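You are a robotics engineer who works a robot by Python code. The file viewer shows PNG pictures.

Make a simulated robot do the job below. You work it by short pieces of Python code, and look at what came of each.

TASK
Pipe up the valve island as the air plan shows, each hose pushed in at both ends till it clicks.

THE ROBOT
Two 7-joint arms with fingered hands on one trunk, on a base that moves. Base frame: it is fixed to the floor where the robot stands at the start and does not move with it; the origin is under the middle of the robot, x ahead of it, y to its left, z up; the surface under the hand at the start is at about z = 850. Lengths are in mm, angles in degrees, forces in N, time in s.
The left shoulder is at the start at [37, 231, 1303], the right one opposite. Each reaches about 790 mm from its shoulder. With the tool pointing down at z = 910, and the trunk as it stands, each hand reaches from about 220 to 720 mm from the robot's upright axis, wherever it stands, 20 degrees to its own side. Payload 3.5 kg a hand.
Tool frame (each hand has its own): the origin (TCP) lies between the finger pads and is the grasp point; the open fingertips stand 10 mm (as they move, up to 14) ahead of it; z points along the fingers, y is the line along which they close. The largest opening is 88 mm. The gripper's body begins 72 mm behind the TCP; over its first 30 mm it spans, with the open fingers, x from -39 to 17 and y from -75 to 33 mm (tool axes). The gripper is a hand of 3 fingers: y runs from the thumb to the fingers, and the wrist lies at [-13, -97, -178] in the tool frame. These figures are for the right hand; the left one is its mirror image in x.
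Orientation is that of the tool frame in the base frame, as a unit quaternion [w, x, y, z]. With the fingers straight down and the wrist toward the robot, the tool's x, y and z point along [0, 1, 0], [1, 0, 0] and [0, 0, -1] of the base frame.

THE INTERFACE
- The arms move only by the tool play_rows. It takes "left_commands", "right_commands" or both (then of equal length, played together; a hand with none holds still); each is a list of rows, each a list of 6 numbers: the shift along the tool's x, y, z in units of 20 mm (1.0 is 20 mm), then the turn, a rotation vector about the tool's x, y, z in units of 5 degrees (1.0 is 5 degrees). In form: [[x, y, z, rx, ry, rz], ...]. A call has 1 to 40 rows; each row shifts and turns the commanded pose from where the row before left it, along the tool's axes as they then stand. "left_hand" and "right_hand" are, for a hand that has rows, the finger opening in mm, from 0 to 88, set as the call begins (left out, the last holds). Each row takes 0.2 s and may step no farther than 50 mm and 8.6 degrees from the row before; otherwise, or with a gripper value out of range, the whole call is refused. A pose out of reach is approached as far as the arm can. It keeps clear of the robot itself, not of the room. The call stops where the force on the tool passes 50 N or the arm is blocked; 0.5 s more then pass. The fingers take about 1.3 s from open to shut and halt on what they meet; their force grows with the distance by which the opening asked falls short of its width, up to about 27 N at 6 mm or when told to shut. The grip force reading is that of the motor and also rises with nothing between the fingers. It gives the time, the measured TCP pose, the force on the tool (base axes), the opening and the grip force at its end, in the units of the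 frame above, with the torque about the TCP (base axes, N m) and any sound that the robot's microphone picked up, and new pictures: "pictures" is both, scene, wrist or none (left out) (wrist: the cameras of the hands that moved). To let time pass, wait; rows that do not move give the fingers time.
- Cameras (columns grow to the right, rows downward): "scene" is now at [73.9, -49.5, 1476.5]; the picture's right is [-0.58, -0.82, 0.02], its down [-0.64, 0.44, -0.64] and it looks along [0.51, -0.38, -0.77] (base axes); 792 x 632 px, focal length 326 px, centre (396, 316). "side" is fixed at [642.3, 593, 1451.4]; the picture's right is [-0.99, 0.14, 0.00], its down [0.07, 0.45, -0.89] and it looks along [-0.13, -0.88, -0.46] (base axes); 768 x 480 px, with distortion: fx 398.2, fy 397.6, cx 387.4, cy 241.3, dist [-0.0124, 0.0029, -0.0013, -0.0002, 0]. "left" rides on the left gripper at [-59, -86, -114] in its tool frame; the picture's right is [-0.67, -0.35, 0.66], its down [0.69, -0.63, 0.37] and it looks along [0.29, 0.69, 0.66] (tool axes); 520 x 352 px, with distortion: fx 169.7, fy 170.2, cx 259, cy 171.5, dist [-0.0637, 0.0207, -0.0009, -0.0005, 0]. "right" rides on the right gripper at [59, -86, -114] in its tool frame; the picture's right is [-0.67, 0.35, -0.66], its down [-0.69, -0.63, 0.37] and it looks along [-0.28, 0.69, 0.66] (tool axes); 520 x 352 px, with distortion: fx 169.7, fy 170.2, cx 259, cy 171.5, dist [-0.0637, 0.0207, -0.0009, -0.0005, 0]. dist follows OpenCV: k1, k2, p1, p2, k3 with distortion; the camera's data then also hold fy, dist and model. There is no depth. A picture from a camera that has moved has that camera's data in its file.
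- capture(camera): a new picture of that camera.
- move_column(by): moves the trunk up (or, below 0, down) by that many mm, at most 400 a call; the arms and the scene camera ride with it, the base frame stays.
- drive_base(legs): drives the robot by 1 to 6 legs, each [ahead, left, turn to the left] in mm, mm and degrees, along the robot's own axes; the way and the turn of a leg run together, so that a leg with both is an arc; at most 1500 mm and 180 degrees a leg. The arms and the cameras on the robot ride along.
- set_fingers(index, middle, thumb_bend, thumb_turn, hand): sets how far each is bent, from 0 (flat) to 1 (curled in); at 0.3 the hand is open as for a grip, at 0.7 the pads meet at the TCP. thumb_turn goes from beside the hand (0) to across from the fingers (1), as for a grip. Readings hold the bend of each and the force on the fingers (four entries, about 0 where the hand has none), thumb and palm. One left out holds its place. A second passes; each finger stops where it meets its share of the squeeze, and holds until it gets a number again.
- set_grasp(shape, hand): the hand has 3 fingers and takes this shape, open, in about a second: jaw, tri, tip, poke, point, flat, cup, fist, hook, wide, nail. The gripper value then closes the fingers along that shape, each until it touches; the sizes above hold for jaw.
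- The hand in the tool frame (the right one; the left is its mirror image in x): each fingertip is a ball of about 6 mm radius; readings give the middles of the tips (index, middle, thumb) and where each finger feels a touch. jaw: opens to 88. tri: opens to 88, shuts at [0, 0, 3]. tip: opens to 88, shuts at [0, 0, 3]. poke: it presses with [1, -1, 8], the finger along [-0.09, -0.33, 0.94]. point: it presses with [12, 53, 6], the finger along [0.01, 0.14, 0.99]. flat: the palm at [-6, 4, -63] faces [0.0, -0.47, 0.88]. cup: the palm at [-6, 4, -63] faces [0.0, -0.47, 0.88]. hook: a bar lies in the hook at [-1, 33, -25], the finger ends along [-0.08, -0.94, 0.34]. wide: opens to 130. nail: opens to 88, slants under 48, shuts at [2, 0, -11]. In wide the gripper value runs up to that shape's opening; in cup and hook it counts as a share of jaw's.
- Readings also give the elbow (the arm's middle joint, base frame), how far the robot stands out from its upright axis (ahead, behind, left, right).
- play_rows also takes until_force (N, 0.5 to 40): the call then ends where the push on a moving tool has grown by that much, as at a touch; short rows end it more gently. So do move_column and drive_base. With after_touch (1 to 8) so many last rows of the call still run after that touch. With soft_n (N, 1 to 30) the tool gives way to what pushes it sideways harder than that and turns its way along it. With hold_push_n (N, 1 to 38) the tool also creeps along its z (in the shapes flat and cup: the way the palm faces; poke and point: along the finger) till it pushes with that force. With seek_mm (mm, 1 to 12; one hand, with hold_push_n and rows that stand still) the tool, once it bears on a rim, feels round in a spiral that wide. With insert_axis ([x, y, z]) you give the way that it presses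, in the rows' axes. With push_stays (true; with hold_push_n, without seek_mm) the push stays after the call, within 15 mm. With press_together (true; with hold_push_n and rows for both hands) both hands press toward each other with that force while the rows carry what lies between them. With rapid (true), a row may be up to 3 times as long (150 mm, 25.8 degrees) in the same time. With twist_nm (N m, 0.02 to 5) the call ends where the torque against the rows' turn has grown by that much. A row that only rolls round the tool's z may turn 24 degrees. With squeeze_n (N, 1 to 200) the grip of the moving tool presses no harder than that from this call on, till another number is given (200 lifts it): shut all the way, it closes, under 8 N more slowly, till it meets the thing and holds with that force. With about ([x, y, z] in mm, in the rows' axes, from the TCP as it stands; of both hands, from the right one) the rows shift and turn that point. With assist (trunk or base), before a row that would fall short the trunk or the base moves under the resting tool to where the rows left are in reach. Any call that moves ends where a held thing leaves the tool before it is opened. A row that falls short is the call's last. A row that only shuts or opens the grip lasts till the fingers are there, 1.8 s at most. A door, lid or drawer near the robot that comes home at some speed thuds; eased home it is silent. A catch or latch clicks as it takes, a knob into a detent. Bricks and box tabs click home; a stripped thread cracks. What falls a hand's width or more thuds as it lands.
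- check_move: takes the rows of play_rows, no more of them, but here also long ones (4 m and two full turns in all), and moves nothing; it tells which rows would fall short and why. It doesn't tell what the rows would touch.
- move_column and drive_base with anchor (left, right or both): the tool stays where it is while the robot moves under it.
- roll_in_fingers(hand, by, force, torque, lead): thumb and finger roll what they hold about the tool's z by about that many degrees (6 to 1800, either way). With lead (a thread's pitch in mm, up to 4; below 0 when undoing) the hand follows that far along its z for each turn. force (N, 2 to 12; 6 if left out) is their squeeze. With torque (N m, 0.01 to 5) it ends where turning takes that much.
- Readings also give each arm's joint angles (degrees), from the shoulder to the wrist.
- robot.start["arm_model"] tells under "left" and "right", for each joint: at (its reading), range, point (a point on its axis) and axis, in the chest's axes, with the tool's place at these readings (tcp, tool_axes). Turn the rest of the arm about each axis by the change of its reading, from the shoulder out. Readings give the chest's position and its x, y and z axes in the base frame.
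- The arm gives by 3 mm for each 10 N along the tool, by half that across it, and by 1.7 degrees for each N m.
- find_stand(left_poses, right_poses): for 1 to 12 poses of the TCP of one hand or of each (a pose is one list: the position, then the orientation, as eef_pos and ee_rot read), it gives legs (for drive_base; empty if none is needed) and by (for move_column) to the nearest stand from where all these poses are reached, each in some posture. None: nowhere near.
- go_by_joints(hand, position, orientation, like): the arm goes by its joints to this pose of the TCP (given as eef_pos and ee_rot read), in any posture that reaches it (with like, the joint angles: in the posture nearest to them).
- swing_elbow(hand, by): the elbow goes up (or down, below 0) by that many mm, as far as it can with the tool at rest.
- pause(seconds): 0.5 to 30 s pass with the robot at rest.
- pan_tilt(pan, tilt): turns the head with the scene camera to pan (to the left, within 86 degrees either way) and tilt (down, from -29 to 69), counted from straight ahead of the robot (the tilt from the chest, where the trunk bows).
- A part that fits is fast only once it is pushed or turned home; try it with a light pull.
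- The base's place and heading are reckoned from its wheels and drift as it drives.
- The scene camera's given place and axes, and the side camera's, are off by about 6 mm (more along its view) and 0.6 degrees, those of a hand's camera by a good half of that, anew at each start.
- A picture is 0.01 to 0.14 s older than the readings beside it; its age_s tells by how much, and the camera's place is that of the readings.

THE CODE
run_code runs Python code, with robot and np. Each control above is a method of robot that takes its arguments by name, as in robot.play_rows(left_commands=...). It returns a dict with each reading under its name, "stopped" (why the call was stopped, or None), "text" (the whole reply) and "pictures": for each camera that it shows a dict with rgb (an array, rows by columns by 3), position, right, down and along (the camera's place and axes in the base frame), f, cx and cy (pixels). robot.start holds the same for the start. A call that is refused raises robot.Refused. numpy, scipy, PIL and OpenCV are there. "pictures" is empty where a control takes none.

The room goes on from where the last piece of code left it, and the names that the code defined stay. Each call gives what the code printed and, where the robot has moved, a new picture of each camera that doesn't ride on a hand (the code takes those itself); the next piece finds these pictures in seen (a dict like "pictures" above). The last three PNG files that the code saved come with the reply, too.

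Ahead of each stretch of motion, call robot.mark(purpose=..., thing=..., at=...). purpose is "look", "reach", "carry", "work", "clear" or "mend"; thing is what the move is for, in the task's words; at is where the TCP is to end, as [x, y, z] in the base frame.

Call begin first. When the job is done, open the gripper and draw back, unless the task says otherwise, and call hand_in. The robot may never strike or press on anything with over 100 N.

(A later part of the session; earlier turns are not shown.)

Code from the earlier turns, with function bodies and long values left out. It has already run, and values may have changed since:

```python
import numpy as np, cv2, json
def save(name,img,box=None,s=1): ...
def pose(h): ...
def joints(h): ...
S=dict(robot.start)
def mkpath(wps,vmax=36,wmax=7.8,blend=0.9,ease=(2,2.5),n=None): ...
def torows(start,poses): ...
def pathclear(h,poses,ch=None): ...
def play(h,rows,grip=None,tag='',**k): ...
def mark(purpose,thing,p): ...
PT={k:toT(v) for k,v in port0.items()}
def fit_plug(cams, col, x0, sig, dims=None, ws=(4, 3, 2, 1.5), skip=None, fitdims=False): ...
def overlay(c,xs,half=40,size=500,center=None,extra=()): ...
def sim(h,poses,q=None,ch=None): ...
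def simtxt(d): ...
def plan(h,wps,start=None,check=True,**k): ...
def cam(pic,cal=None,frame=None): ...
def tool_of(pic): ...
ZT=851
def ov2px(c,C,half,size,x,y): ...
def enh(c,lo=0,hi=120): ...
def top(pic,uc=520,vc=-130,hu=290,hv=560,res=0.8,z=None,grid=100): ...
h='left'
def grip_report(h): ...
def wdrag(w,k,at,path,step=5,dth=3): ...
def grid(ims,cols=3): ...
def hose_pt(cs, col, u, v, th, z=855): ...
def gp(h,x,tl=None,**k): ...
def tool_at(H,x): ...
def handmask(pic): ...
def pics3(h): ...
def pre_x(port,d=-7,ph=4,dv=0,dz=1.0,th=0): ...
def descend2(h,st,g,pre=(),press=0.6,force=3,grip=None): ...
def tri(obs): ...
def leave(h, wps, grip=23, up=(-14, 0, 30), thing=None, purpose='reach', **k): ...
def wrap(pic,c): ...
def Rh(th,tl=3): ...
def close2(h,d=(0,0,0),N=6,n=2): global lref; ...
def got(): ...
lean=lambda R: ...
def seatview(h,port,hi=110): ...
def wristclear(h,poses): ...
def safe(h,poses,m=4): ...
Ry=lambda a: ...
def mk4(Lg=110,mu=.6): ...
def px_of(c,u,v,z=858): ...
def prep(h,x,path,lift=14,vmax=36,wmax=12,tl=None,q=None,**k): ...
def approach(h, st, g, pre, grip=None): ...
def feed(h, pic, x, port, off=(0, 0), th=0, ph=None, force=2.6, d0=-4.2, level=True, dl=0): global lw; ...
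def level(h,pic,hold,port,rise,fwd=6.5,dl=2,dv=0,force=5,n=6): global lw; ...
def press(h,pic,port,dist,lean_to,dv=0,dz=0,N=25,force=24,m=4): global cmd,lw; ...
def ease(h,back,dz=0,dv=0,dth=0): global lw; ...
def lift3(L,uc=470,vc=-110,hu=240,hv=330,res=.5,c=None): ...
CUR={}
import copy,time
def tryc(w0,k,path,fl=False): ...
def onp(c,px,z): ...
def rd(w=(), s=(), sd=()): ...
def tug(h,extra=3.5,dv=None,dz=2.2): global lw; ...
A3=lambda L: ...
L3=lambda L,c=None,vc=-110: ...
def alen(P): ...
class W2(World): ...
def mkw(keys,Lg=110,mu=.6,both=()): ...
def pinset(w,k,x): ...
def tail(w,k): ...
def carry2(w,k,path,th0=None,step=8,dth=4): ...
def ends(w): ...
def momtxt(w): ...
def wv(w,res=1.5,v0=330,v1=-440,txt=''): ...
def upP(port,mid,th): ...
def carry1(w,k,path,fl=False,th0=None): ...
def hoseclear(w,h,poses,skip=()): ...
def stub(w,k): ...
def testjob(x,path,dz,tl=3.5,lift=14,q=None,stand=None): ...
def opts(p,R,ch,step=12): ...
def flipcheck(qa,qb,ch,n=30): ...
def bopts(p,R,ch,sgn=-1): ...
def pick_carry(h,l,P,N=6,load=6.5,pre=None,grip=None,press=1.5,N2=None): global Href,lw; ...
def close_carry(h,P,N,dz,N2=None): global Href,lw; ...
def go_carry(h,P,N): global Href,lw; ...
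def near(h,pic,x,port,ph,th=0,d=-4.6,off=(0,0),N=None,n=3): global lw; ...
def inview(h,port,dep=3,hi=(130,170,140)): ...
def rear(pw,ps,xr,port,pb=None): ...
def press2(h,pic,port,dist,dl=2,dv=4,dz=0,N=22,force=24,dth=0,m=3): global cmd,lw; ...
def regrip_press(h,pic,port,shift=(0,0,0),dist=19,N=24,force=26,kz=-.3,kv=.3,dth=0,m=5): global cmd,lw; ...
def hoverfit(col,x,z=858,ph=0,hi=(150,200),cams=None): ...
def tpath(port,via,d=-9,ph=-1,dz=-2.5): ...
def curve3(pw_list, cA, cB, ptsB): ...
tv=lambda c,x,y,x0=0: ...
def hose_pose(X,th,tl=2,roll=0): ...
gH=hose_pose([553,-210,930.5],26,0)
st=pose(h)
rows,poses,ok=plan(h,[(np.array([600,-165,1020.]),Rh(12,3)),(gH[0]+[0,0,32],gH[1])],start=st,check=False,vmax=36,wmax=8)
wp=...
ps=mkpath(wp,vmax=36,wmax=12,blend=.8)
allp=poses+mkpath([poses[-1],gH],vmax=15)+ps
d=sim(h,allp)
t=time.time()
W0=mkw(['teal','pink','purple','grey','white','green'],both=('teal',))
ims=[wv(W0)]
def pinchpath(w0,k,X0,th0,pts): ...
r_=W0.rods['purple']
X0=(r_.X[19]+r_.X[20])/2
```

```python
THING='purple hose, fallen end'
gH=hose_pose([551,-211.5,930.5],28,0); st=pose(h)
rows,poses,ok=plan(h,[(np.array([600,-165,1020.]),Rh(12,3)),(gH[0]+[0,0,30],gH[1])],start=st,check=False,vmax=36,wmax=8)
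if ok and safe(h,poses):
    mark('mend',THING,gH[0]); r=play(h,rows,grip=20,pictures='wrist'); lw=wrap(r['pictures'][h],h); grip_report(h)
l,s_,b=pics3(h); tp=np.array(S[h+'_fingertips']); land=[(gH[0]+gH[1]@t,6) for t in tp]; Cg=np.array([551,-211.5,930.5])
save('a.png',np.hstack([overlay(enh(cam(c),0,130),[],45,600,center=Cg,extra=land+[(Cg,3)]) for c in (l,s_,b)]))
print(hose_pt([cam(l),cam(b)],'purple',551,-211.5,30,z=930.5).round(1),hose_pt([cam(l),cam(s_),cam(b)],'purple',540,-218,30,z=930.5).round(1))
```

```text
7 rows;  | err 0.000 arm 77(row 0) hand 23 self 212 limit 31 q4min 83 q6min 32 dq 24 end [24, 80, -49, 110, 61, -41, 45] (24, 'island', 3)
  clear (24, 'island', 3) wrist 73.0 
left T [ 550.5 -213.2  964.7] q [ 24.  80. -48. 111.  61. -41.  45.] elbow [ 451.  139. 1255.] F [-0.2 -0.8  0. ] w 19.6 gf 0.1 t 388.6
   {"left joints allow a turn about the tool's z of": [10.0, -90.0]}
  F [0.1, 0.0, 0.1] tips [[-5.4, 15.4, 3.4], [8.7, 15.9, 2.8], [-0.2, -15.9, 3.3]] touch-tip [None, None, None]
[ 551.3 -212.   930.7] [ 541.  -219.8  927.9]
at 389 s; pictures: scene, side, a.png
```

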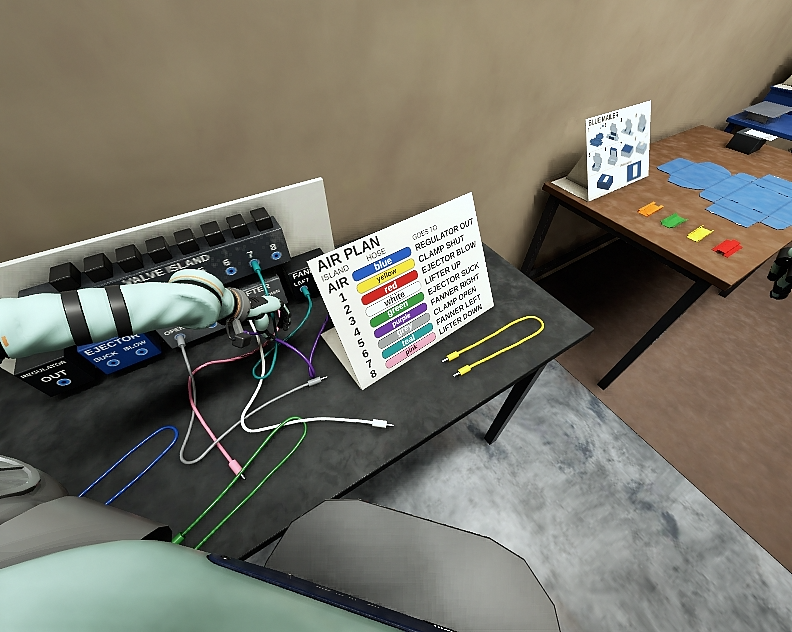

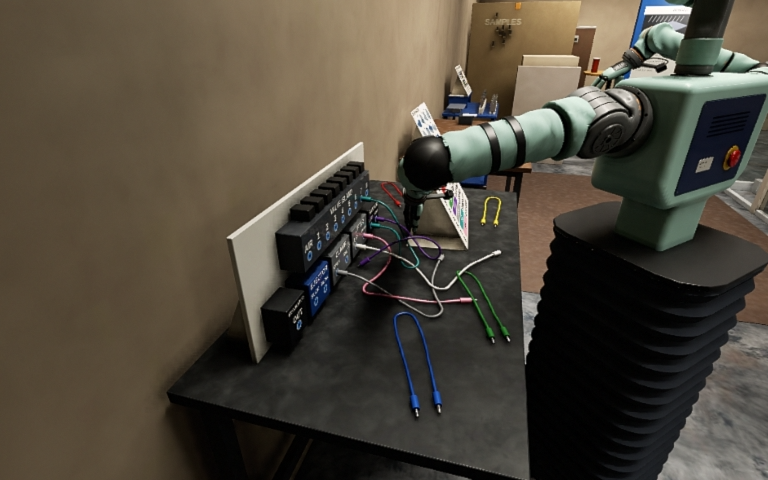

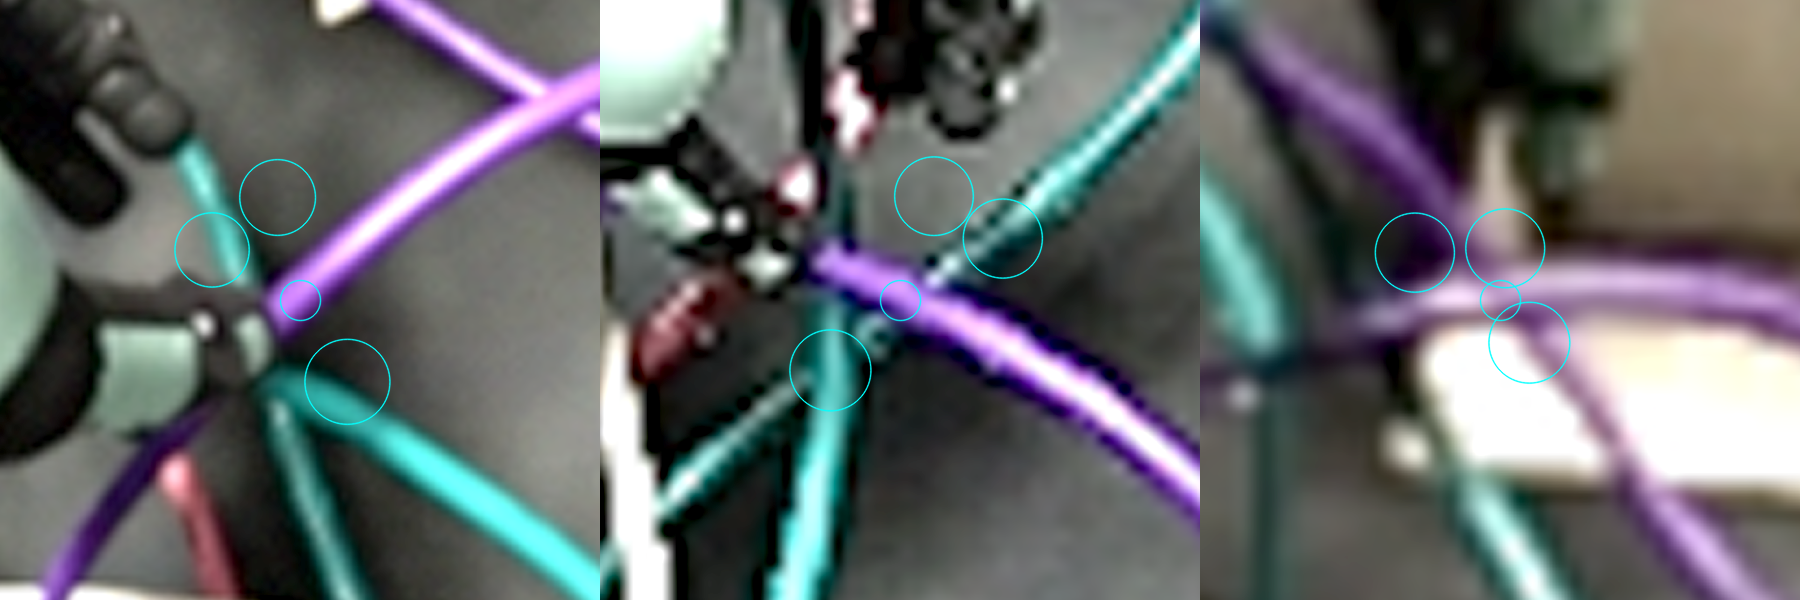

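```python
gH=hose_pose([550,-212.8,930.0],29,0); st=tool_of(l)
ps=mkpath([st,gH],vmax=12,wmax=4,ease=(1.2,1.8)); r=play(h,torows(st,ps)); print((pose(h)[0]-gH[0]).round(1))
close2(h,(0,0,0),5); l,s_,b=pics3(h)
save('a.png',np.hstack([overlay(enh(cam(c),0,130),[],35,600,center=Cg) for c in (l,s_,b)]))
st=pose(h)
wp=[st,hose_pose([535,-200,1005],26),hose_pose([515,-180,1065],-15),hose_pose([495,-172,1072],-85),hose_pose([460,-170,1045],-145),hose_pose([432,-178,975],-175,0),hose_pose([445,-183,888],-175,0)]
ps=mkpath(wp,vmax=36,wmax=11,blend=.8,ease=(2.5,2.5)); print(len(ps),simtxt(sim(h,ps)),pathclear(h,ps))
```

```text
left T [ 551.1 -212.5  935. ] q [ 22.  76. -49. 107.  57. -40.  46.] elbow [ 452.  133. 1231.] F [ 0.2 -0.4  0.5] w 19.6 gf 0.1 t 393.2
   {"left joints allow a turn about the tool's z of": [10.0, -180.0]}
[0.6 1.2 1.4]
left T [ 551.1 -212.6  934.6] q [ 22.  76. -49. 107.  57. -40.  46.] elbow [ 452.  133. 1231.] F [-0.9 -0.5  0.1] w 0.1 gf 5.0 t 394.9
   {'left_mean force': [-0.11, 0.08, -0.1], 'right_mean force': [-0.06, -0.16, 0.02], "left joints allow a turn about the tool's z of": [10.0, -180.0]}
  F [0.0, 0.1, 0.0] tips [[-4.8, 2.7, 2.9], [9.6, 2.5, 3.9], [0.2, -12.5, 4.4]] touch-tip [None, None, None]
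25 err 0.000 arm 49(row 24) hand 14 self 192 limit 3 q4min 94 q6min 34 dq 25 end [34, 46, -55, 95, 130, -158, -100] ((15, 'plan', 9), (18, 'plan', 9))
at 395 s; pictures: scene, side, a.png
```

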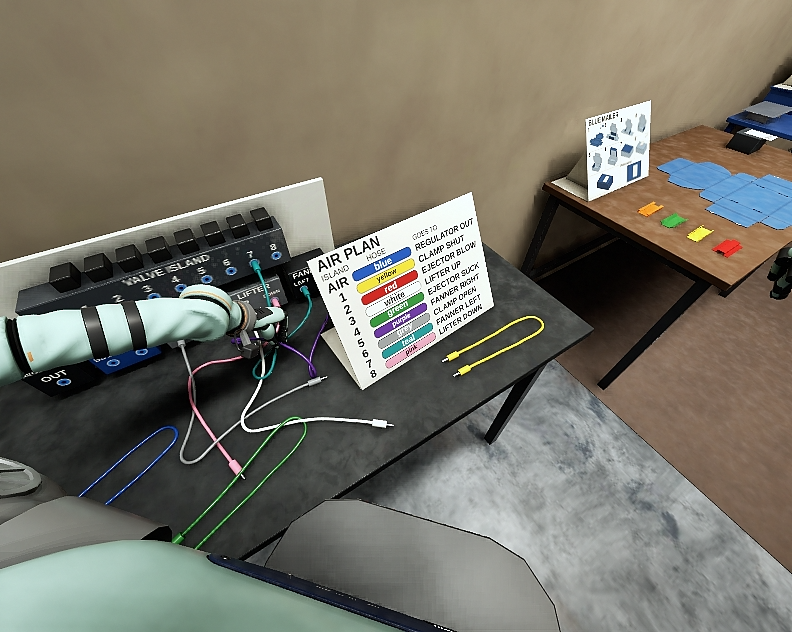

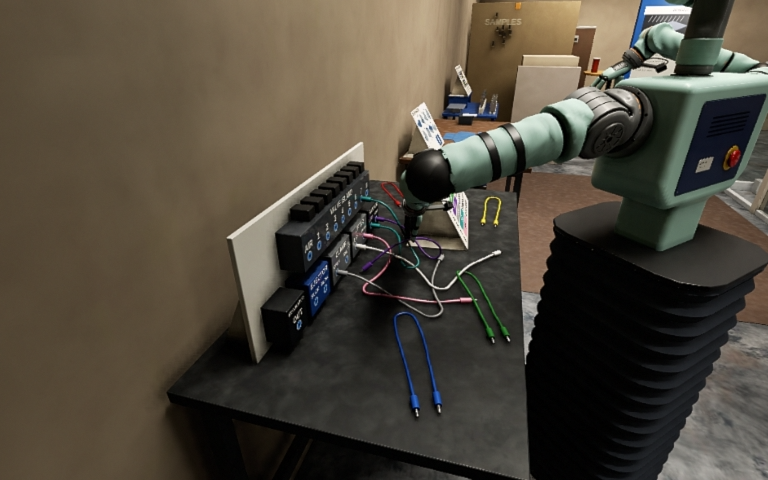

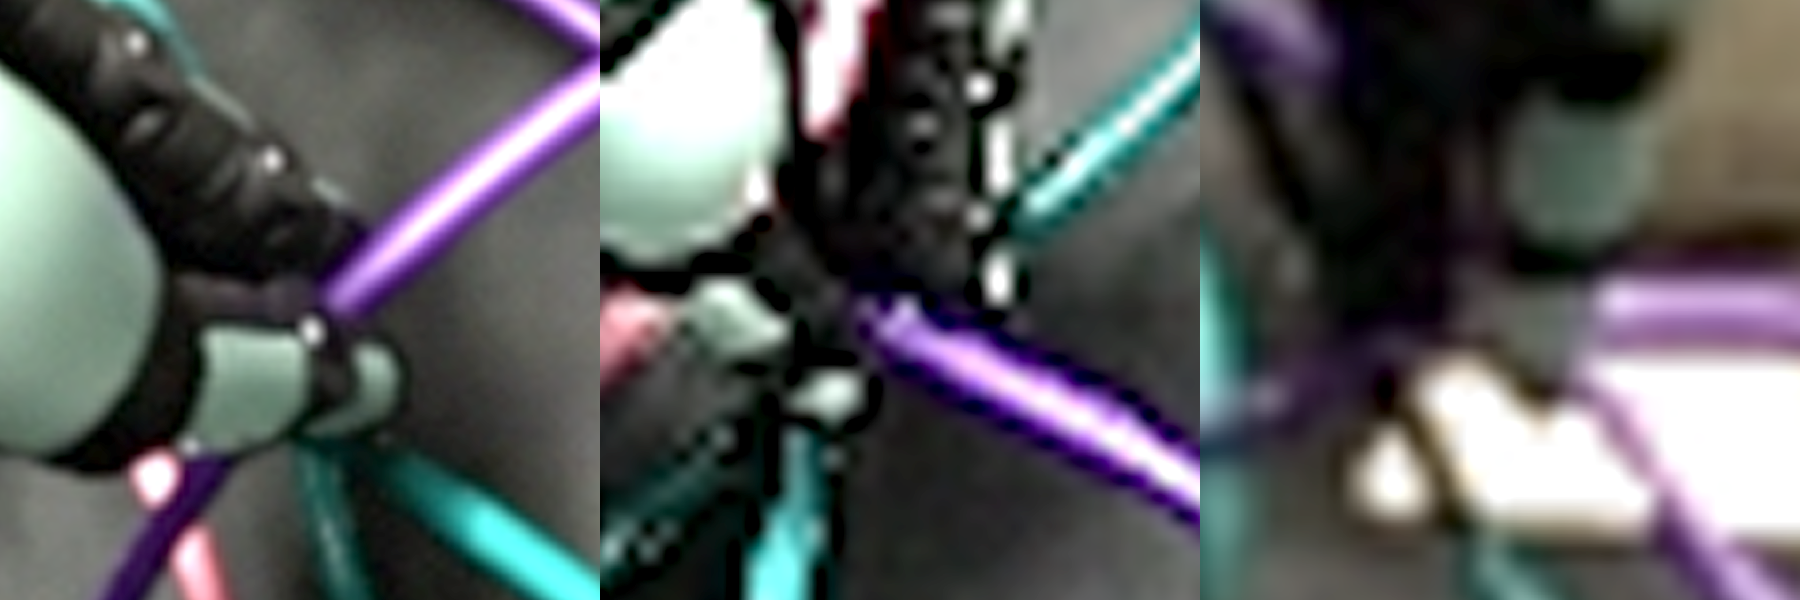

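```python
wp=[st,hose_pose([535,-200,1005],26),hose_pose([515,-180,1065],-15),hose_pose([495,-170,1072],-85),hose_pose([460,-166,1045],-140),hose_pose([432,-172,985],-165,0)]
ps=mkpath(wp,vmax=36,wmax=11,blend=.8,ease=(2.5,2.5)); print(len(ps),simtxt(sim(h,ps)),pathclear(h,ps))
if safe(h,ps):
    mark('mend',THING,ps[-1][0]); r=play(h,torows(st,ps),rapid=True,pictures='wrist'); lw=wrap(r['pictures'][h],h); grip_report(h)
```

```text
22 err 0.000 arm 83(row 20) hand 39 self 187 limit 3 q4min 97 q6min 34 dq 25 end [48, 60, -63, 109, 148, -149, -88] ((39, 'plan', 9), (39, 'plan', 9))
  clear (39, 'plan', 9) wrist 146.9 
left T [ 430.8 -171.4  987.6] q [  54.   62.  -72.  110.  143. -137.  -97.] elbow [ 490.    5. 1248.] F [ 0.  -0.5 -0.8] w 0.1 gf 5.1 t 400.9
   {"left joints allow a turn about the tool's z of": [90.0, -150.0]}
  F [0.1, 0.0, 0.0] tips [[-5.3, 2.9, 4.2], [8.9, -0.1, 4.4], [-1.4, -11.9, 4.2]] touch-tip [None, None, None]
at 401 s; pictures: scene, side
```

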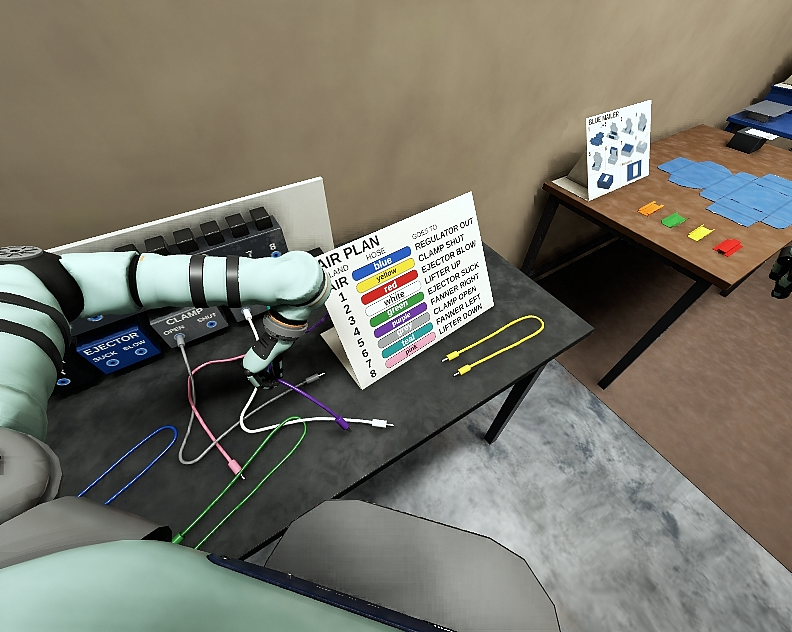

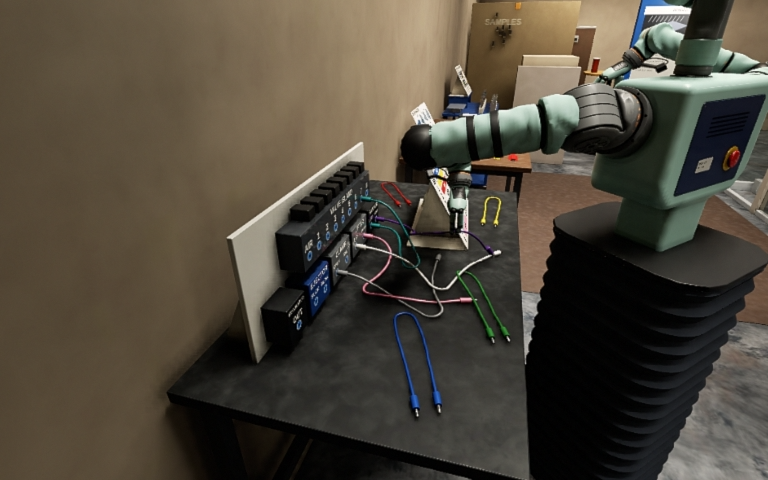

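```python
l,s_,b=got(); X=tri([(cam(s_),np.array([343,424.])),(cam(b),np.array([490,249.5]))]); print(X)
X=np.array(X[0] if isinstance(X,tuple) else X); save('a.png',np.hstack([overlay(enh(cam(c),0,200),[],60,600,center=X) for c in (l,s_,b)]))
```

```text
[ 327.3 -248.9  901.4]
at 401 s; pictures: a.png
```

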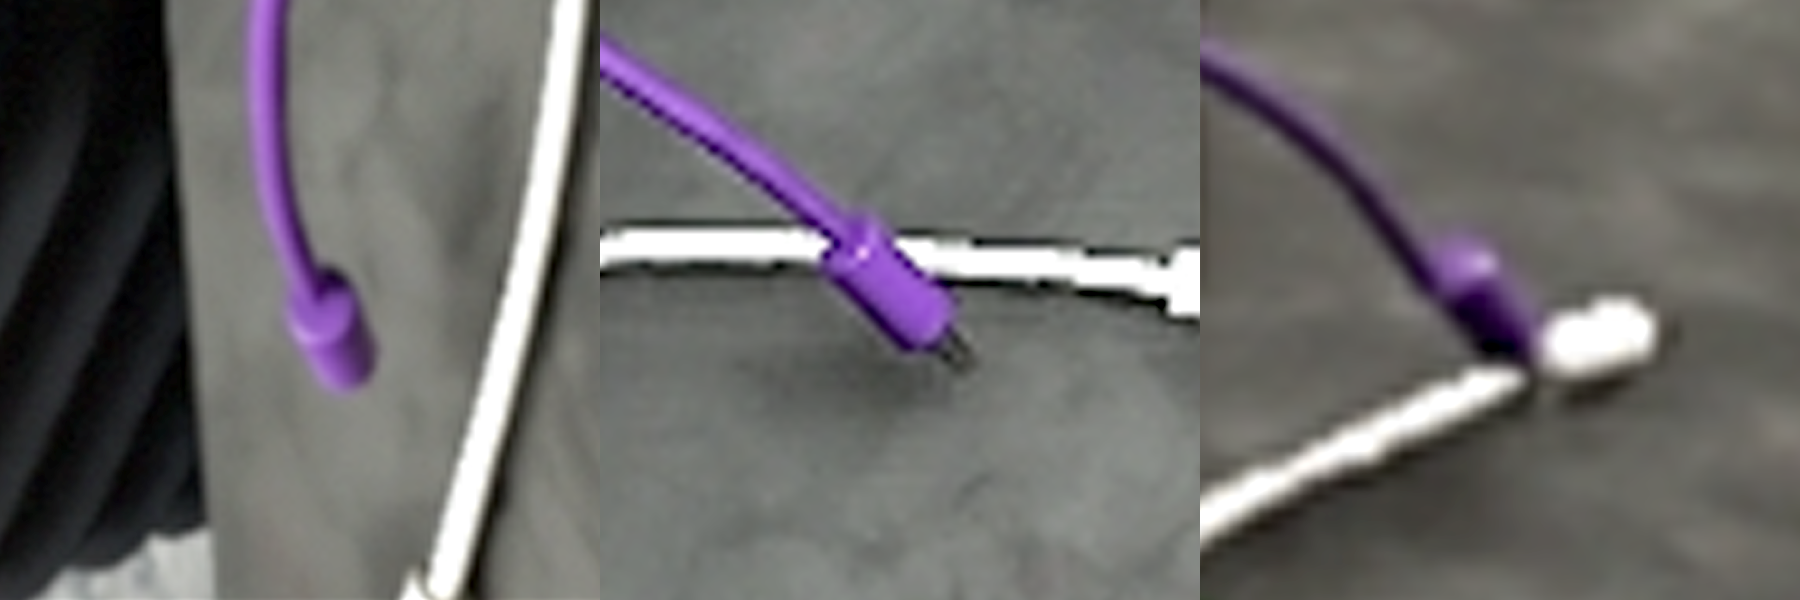

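```python
st=pose(h); wp=[st,hose_pose([418,-180,962],-181,0),hose_pose([430,-177,925],-183,0),hose_pose([446,-174,884],-183,0)]
ps=mkpath(wp,vmax=24,wmax=8,blend=.8,ease=(2,2)); d=sim(h,ps); print(len(ps),simtxt(d),pathclear(h,ps))
if safe(h,ps) and d['marg']>2:
    mark('mend',THING,ps[-1][0]); r=play(h,torows(st,ps),pictures='wrist'); lw=wrap(r['pictures'][h],h); grip_report(h)
    l,s_,b=pics3(h); save('a.png',top(s_,uc=480,vc=-110,hu=250,hv=330,res=0.5))
```

```text
7 err 0.000 arm 60(row 6) hand 12 self 175 limit 20 q4min 98 q6min 137 dq 5 end [39, 50, -66, 98, 119, -143, -115] ((13, 'plan', 9), (16, 'plan', 9))
  clear (13, 'plan', 9) wrist 231.0 
left T [ 446.7 -172.3  886.4] q [  42.   52.  -70.   98.  118. -137. -118.] elbow [ 462.   -1. 1171.] F [ 0.2 -0.9 -0.2] w 0.1 gf 5.1 t 403.0
   {"left joints allow a turn about the tool's z of": [60.0, -320.0]}
  F [0.0, 0.1, 0.0] tips [[-5.3, 2.9, 4.2], [8.9, -0.1, 4.4], [-1.4, -11.9, 4.2]] touch-tip [None, None, None]
at 403 s; pictures: scene, side, a.png
```

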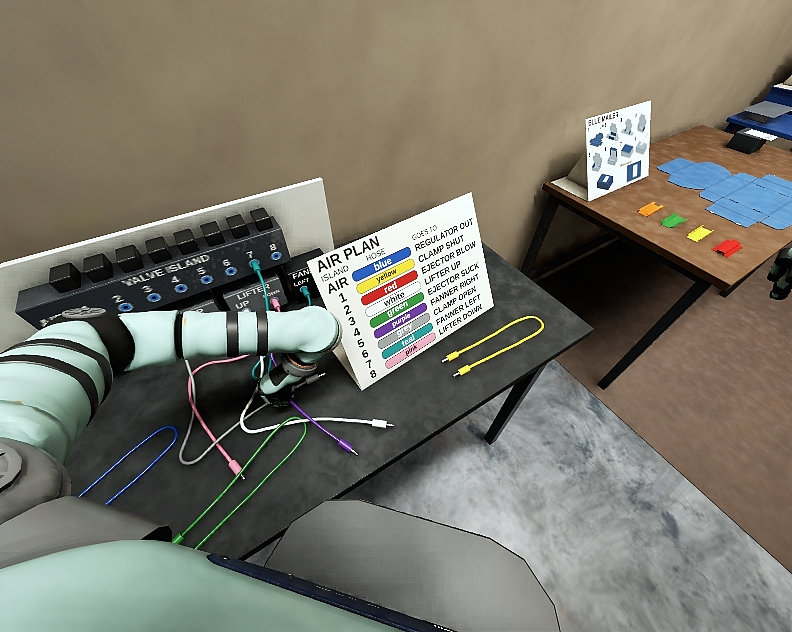

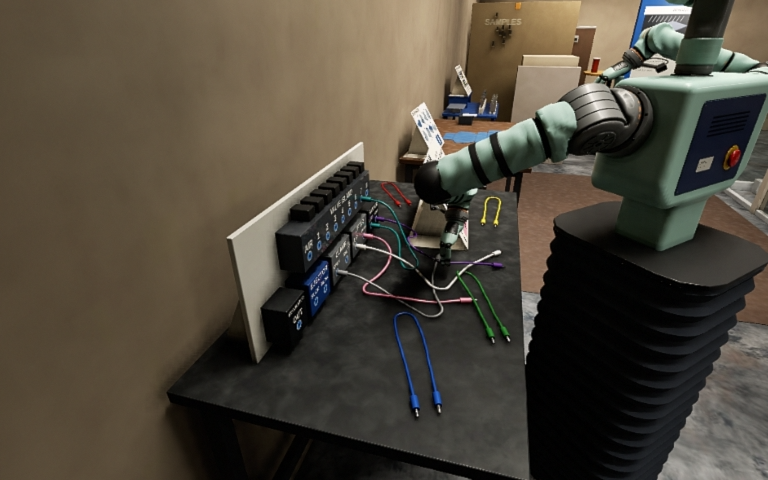

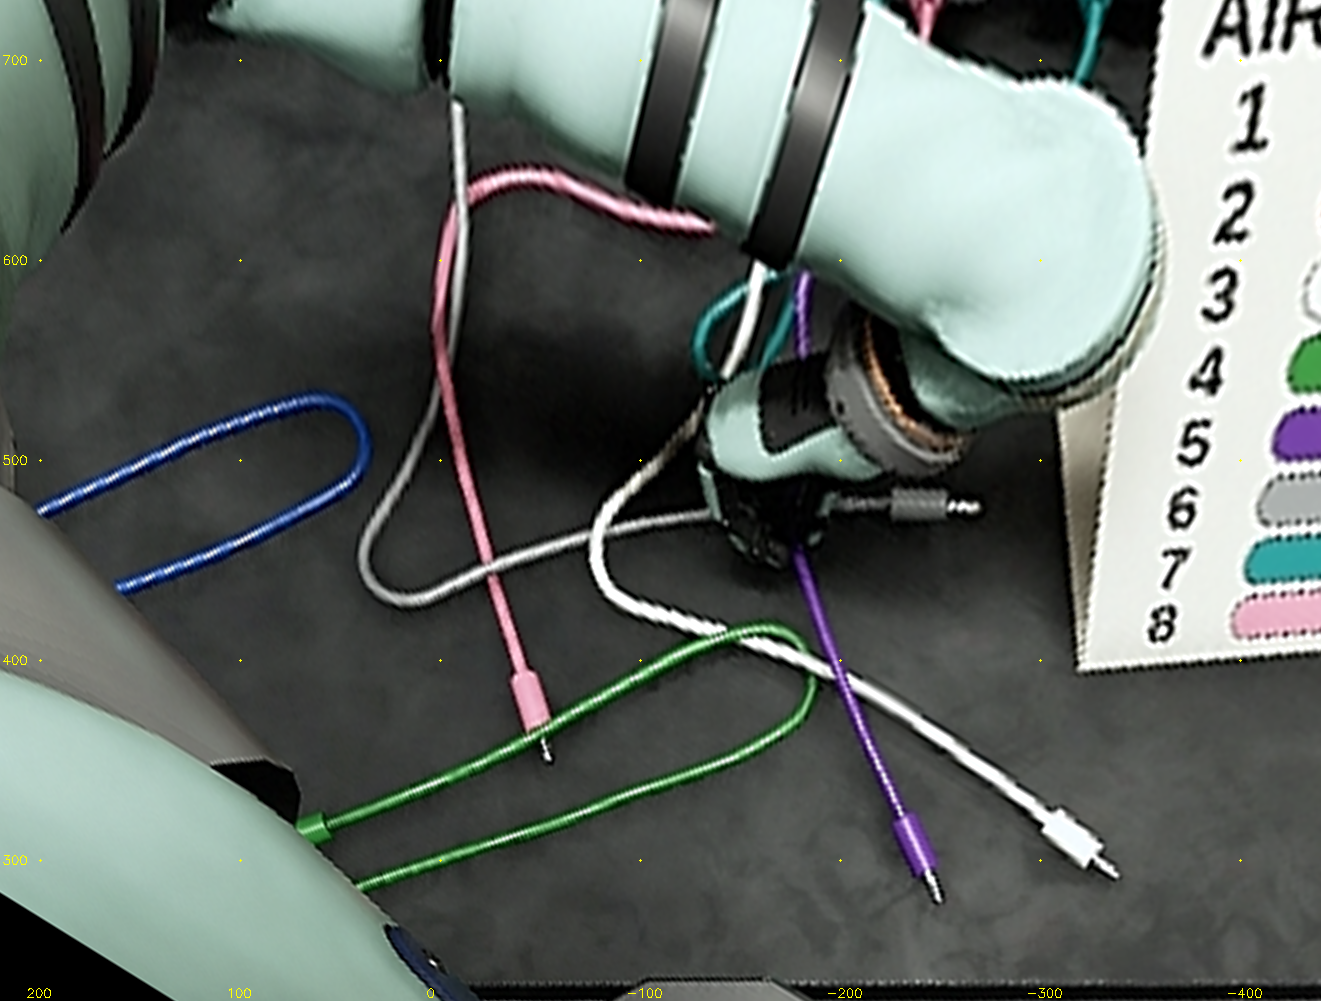

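```python
import inspect
l,s_,b=got()
save('a.png',np.hstack([top(s_,480,-110,250,330,.75),top(b,480,-110,250,330,.75)]))
save('b.png',np.hstack([cv2.resize(l['rgb'],None,fx=1.6,fy=1.6),]))
print(pose(h),joints(h))
```

```text
(array([ 446.7, -172.3,  886.4]), array([[-1.,  0.,  0.],
       [ 0.,  1.,  0.],
       [-0.,  0., -1.]])) [  42.    51.5  -69.9   98.3  117.6 -137.4 -117.9]
at 403 s; pictures: a.png, b.png
```

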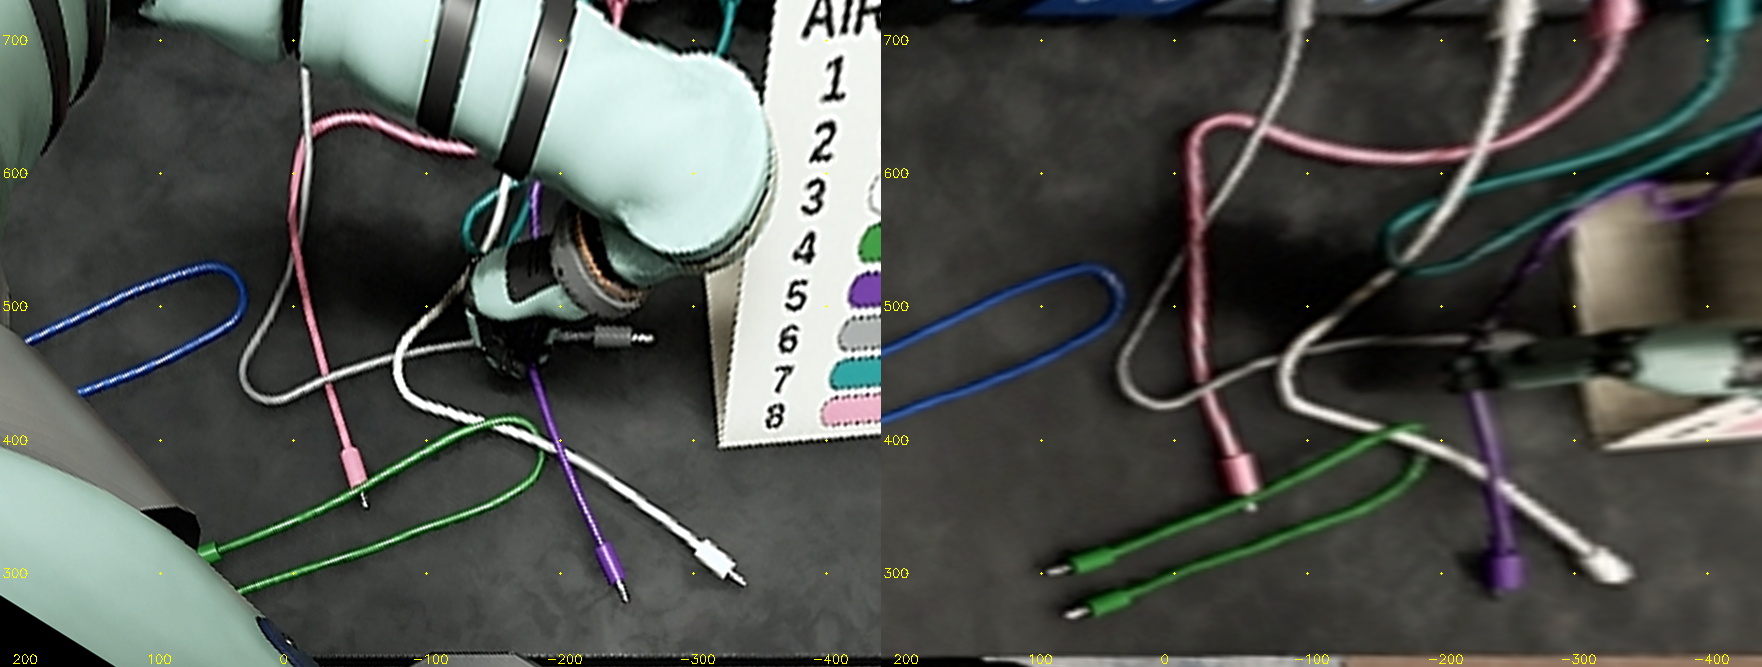

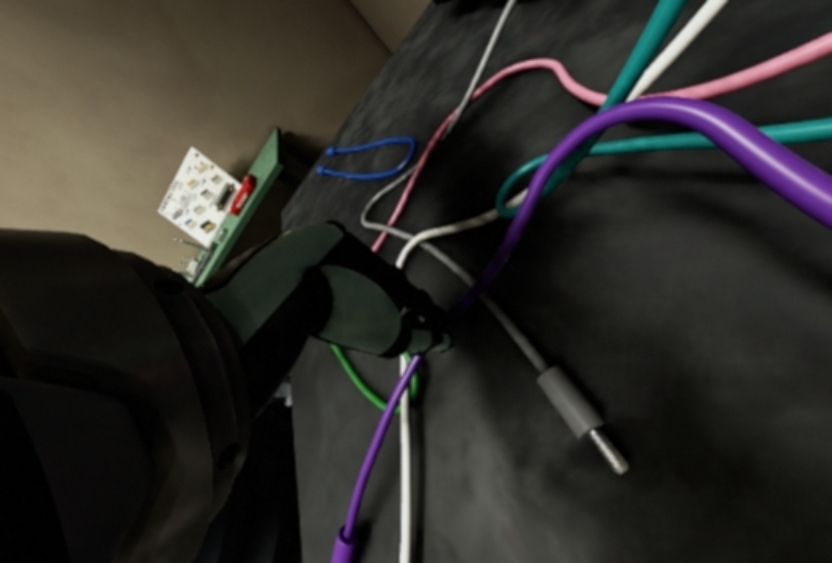

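```python
TL2=3.7; RL2=-1.5
x=np.array(fit_plug([cam(s_)],'purple',[308,-238,858,-160,0],(5,5,.05,8,.1))[:5]); print(x.round(1))
g=gp(h,x,TL2,roll=RL2); hov=(g[0]+[0,0,28],g[1])
rows,poses,ok=leave(h,[(g[0]+[30,10,48],g[1]),hov],up=(-4,-2,25))
print(len(rows),ok,simtxt(sim(h,poses)),pathclear(h,poses)[0],wristclear(h,poses))
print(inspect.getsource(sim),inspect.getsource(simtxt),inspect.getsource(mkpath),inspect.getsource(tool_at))
```

```text
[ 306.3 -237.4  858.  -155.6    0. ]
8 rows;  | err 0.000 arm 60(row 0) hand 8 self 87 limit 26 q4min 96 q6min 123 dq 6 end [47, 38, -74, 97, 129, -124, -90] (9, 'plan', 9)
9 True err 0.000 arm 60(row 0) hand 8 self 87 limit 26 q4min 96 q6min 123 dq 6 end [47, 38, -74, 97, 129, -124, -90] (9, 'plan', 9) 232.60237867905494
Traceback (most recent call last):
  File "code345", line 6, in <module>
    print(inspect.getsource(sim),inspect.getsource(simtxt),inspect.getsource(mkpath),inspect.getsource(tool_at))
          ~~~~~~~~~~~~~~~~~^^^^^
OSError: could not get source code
at 403 s; pictures: none, as the robot has not moved
```

```python
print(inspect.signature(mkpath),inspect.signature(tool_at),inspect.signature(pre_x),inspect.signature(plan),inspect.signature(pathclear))
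for via in ([(350,-200,930,-135,12),(440,-140,1000,-85,22),(550,-120,1030,-35,25)],[(360,-190,940,-140,12),(450,-120,1005,-90,22),(560,-110,1030,-35,25)]):
    path=via+[(640,-131,1030,-2,22),pre_x('5',d=-9,th=0,ph=20,dz=-2.5)] if '5' in PT else via+[(640,-131,1030,-2,22),pre_x(5,d=-9,th=0,ph=20,dz=-2.5)]
    P=prep(h,x,path,tl=TL2,roll=RL2)
    print(pathclear(h,P['poses']))
print(list(PT.keys()))
```

```text
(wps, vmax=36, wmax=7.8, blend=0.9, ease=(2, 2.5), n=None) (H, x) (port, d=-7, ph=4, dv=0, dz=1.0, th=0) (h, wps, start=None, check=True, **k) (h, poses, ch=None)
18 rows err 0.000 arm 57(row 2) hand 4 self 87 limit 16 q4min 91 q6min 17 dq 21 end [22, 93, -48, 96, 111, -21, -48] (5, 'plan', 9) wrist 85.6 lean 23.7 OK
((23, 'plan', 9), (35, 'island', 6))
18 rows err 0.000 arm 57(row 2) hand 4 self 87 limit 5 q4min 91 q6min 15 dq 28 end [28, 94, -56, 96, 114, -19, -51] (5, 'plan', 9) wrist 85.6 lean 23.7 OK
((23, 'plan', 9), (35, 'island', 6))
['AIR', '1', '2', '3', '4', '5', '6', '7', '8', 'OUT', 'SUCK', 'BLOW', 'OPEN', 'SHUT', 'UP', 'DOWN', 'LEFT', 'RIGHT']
at 403 s; pictures: none, as the robot has not moved
```

```python
THING='purple hose end for port 5'
mark('reach',THING,g[0])
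r=play(h,rows,grip=22,rapid=True,pictures='wrist'); lw=wrap(r['pictures'][h],h); print(pose(h)[0].round(1))
```

```text
left T [ 309.4 -234.1  889.7] q [  47.   39.  -74.   98.  130. -124.  -90.] elbow [ 445.  -70. 1157.] F [-0.4 -0.5  0.4] w 22.4 gf 0.1 t 406.0
   {"left joints allow a turn about the tool's z of": [160.0, -240.0]}
[ 309.4 -234.1  889.7]
at 406 s; pictures: scene, side
```

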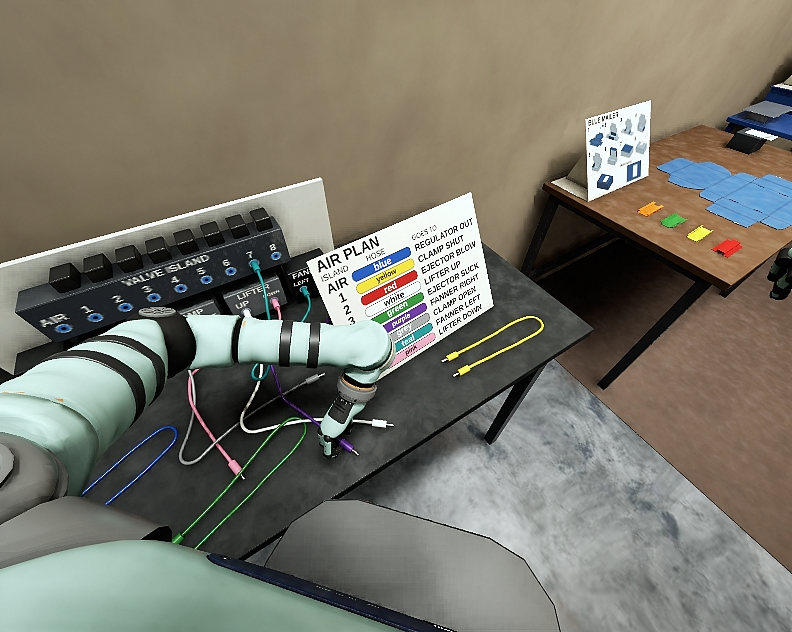

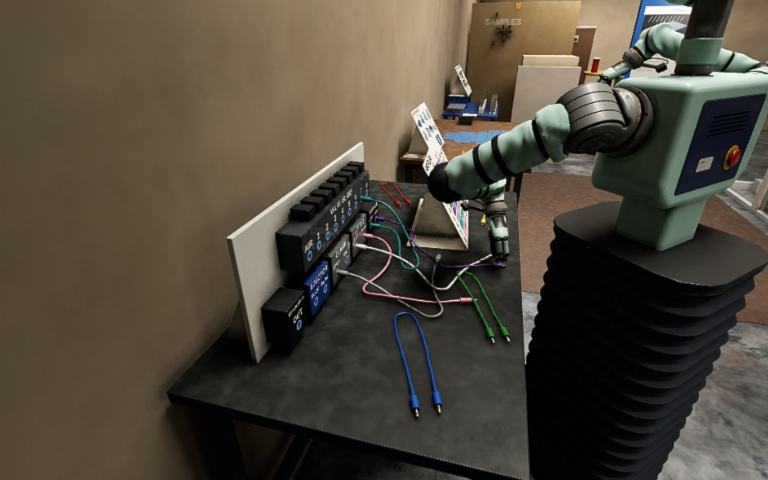

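```python
l,s_,b=got(); xf=hoverfit('purple',x); print(np.array(fit_plug([cam(s_)],'purple',list(xf),(5,5,.05,8,.1))[:5]).round(1))
```

```text
wrist fit [ 302.3 -239.3  858.  -148.6   -0. ]
[ 305.5 -239.3  858.  -157.1   -0. ]
at 406 s; pictures: a.png
```

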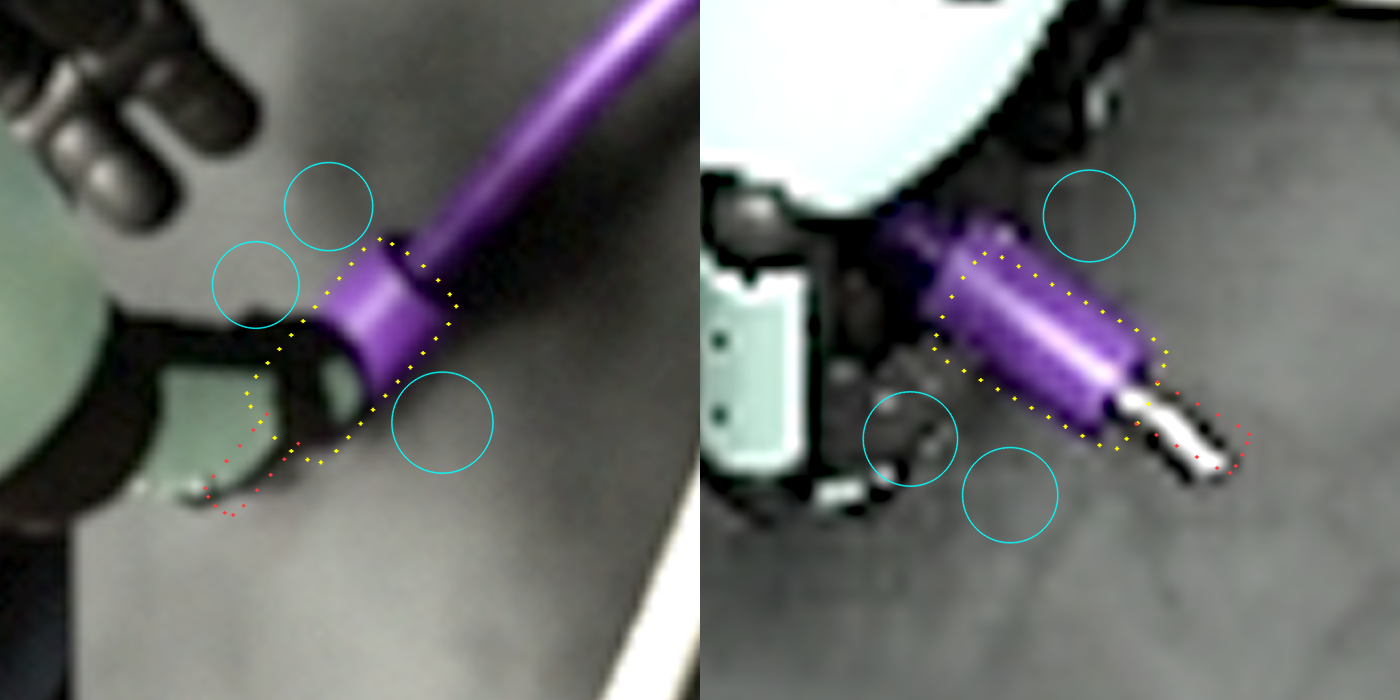

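```python
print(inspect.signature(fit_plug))
x2=np.array(fit_plug([cam(l),cam(s_)],'purple',[304,-239.3,858,-156,0],(4,4,.05,3,.1),skip=handmask(l))[:5]); print(x2.round(1))
x3=np.array(fit_plug([cam(l)],'purple',[304,-239.3,858,-157,0],(4,4,.05,.3,.1),skip=handmask(l))[:5]); print(x3.round(1))
for px in [(428,255),(500,180),(580,95),(670,10)]:
    print(onp(cam(l),*ov2px(cam(l),xf[:3],45,700,*px),859).round(1) if True else '')
save('a.png',np.hstack([overlay(enh(cam(l),0,150),[x3],45,700,center=xf[:3]),overlay(enh(cam(s_),0,200),[x3],45,700,center=xf[:3])]))
```

```text
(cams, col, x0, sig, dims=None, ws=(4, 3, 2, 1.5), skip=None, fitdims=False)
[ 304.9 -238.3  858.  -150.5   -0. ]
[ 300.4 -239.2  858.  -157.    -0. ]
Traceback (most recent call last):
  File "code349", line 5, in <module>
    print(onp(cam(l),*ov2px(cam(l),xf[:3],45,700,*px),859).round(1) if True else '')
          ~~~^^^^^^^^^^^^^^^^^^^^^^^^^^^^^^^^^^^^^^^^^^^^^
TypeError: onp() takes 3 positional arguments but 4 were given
at 406 s; pictures: none, as the robot has not moved
```

```python
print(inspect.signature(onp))
for px in [(418,275),(428,255),(500,180),(580,95),(670,10)]:
    print('w',np.round(onp(cam(l),ov2px(cam(l),xf[:3],45,700,*px),858),1))
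for px in [(905-700,238),(968-700,268),(1120-700,397),(1218-700,466)]:
    print('s',np.round(onp(cam(s_),ov2px(cam(s_),xf[:3],45,700,*px),858),1))
print(cam(l)['position'].round(),cam(s_)['position'].round())
save('a.png',np.hstack([overlay(enh(cam(l),0,150),[x2],45,700,center=xf[:3]),overlay(enh(cam(s_),0,200),[x2],45,700,center=xf[:3])]))
```

```text
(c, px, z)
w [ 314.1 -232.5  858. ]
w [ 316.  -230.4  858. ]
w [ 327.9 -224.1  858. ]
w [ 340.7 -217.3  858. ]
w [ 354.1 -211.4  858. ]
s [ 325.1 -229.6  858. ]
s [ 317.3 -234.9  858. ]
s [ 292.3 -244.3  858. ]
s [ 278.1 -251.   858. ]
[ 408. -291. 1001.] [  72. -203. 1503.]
at 406 s; pictures: a.png
```

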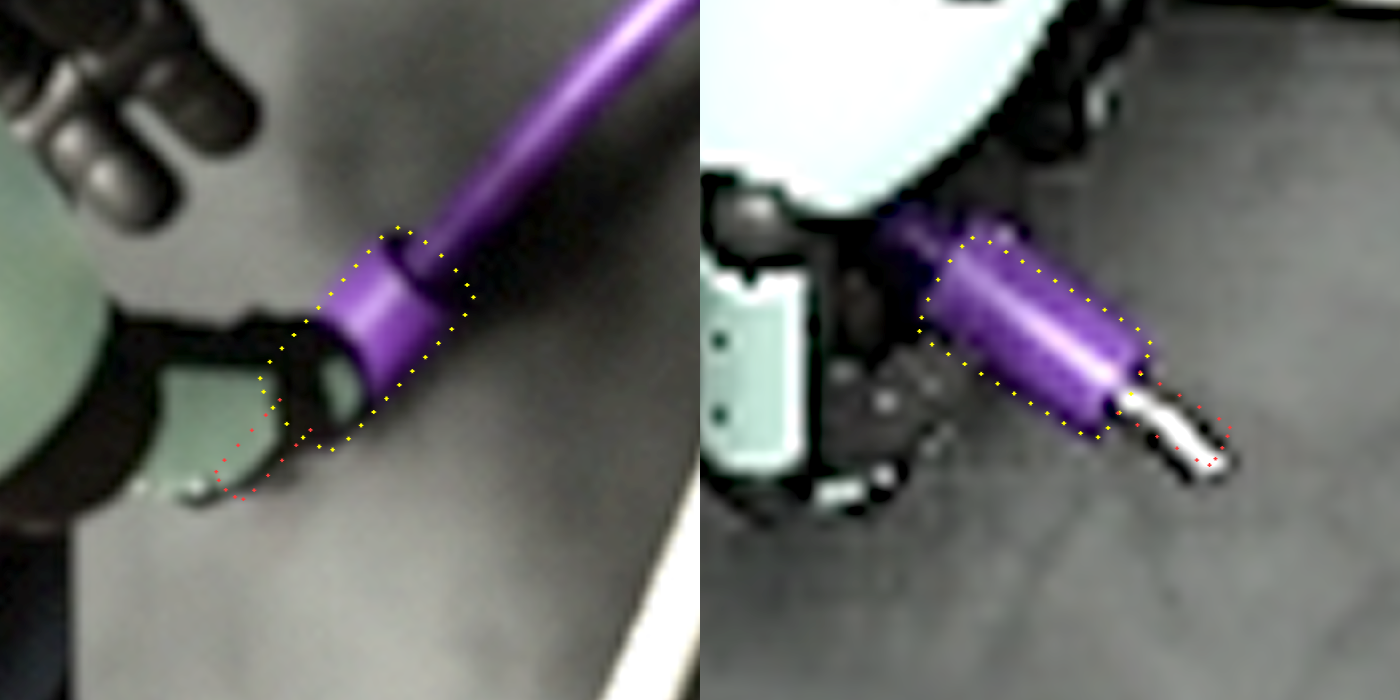

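```python
def pick_only(h,l,P,N=6,load=6.3,pre=None,grip=None,press=1.5):
    g=P['g']; st=tool_of(l); mark('reach',THING,g[0])
    pre=pre or [g[0]+[0,0,min(9,st[0][2]-g[0][2])]]
    descend2(h,st,g,pre=pre,press=press,grip=grip); grip_report(h); p=pose(h)[0]; Fz=S[h+'_ft_force'][2]; print('  off',(p-g[0]).round(1))
    tt=S.get(h+'_touch'); tp=np.array(S[h+'_fingertips'])
    if p[2]>g[0][2]+2.2 or (tt and any(t is not None and abs(t[1]-q[1])>8 and f>1 for t,q,f in zip(tt,tp,np.array(S[h+'_finger forces'])[[0,1,4]]))): print('stopped high or on something'); return False
    ok=close2(h,(0,0,-float(np.clip((load-Fz)/3,-.6,2.0))),N); f=S[h+'_finger forces']
    p,R=pose(h); print('  tip heights',[(round(float((p+R@t)[2]-ZT),1)) for t in np.array(S[h+'_fingertips'])],'Fz',S[h+'_ft_force'][2])
    return ok and min(f[0],f[1])>=.5
xp=np.array([304.2,-239.3,858,-157,0])
path=[(350,-200,930,-135,12),(440,-140,1000,-85,24),(550,-120,1030,-35,26),(640,-131,1030,-2,22),pre_x('5',d=-9,th=0,ph=20,dz=-2.5)]
P=prep(h,xp,path,tl=TL2,roll=RL2)
if P['ok']: print(pick_only(h,l,P,6,5.8))
```

```text
18 rows err 0.000 arm 69(row 6) hand 22 self 86 limit 13 q4min 91 q6min 15 dq 23 end [25, 94, -52, 96, 113, -20, -50] (23, 'table', 6) wrist 85.6 lean 23.7 OK
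left T [ 306.6 -236.4  861.8] q [  44.   36.  -74.   92.  125. -123.  -95.] elbow [ 431.  -73. 1135.] F [-0.7 -0.5  6.1] w 19.5 gf 0.0 t 409.5
   {'left_touch': [None, None, [-2.9, -19.5, 10.4]], "left joints allow a turn about the tool's z of": [160.0, -230.0], 'a touch in row 12; it went on from row 14': ''}
  F [0.0, 0.0, 5.3] tips [[-4.8, 16.7, 2.8], [10.5, 17.0, 2.8], [0.7, -16.8, 2.6]] touch-tip [None, None, [-3.6, -2.7, 7.8]]
  off [-2.1  0.2  0.6]
left T [ 306.6 -237.   860.9] q [  44.   36.  -74.   92.  125. -123.  -95.] elbow [ 431.  -73. 1135.] F [ 0.6 -0.7  4.6] w 7.0 gf 5.7 t 410.8
   {'left_mean force': [0.04, -1.22, 4.09], 'left_touch': [[-5.0, 6.7, 1.6], [9.0, 7.0, 3.6], [0.3, -10.0, 6.0]], 'right_mean force': [-0.26, 0.45, -0.26], "left joints allow a turn about the tool's z of": [160.0, -230.0]}
  F [3.5, 2.6, 10.3] tips [[-4.6, 9.5, 4.5], [9.3, 10.7, 4.0], [1.9, -11.2, 2.3]] touch-tip [[-0.4, -2.8, -2.9], [-0.3, -3.7, -0.4], [-1.6, 1.2, 3.7]]
  tip heights [5.3, 6.8, 7.5] Fz 4.6
True
at 411 s; pictures: scene, side
```

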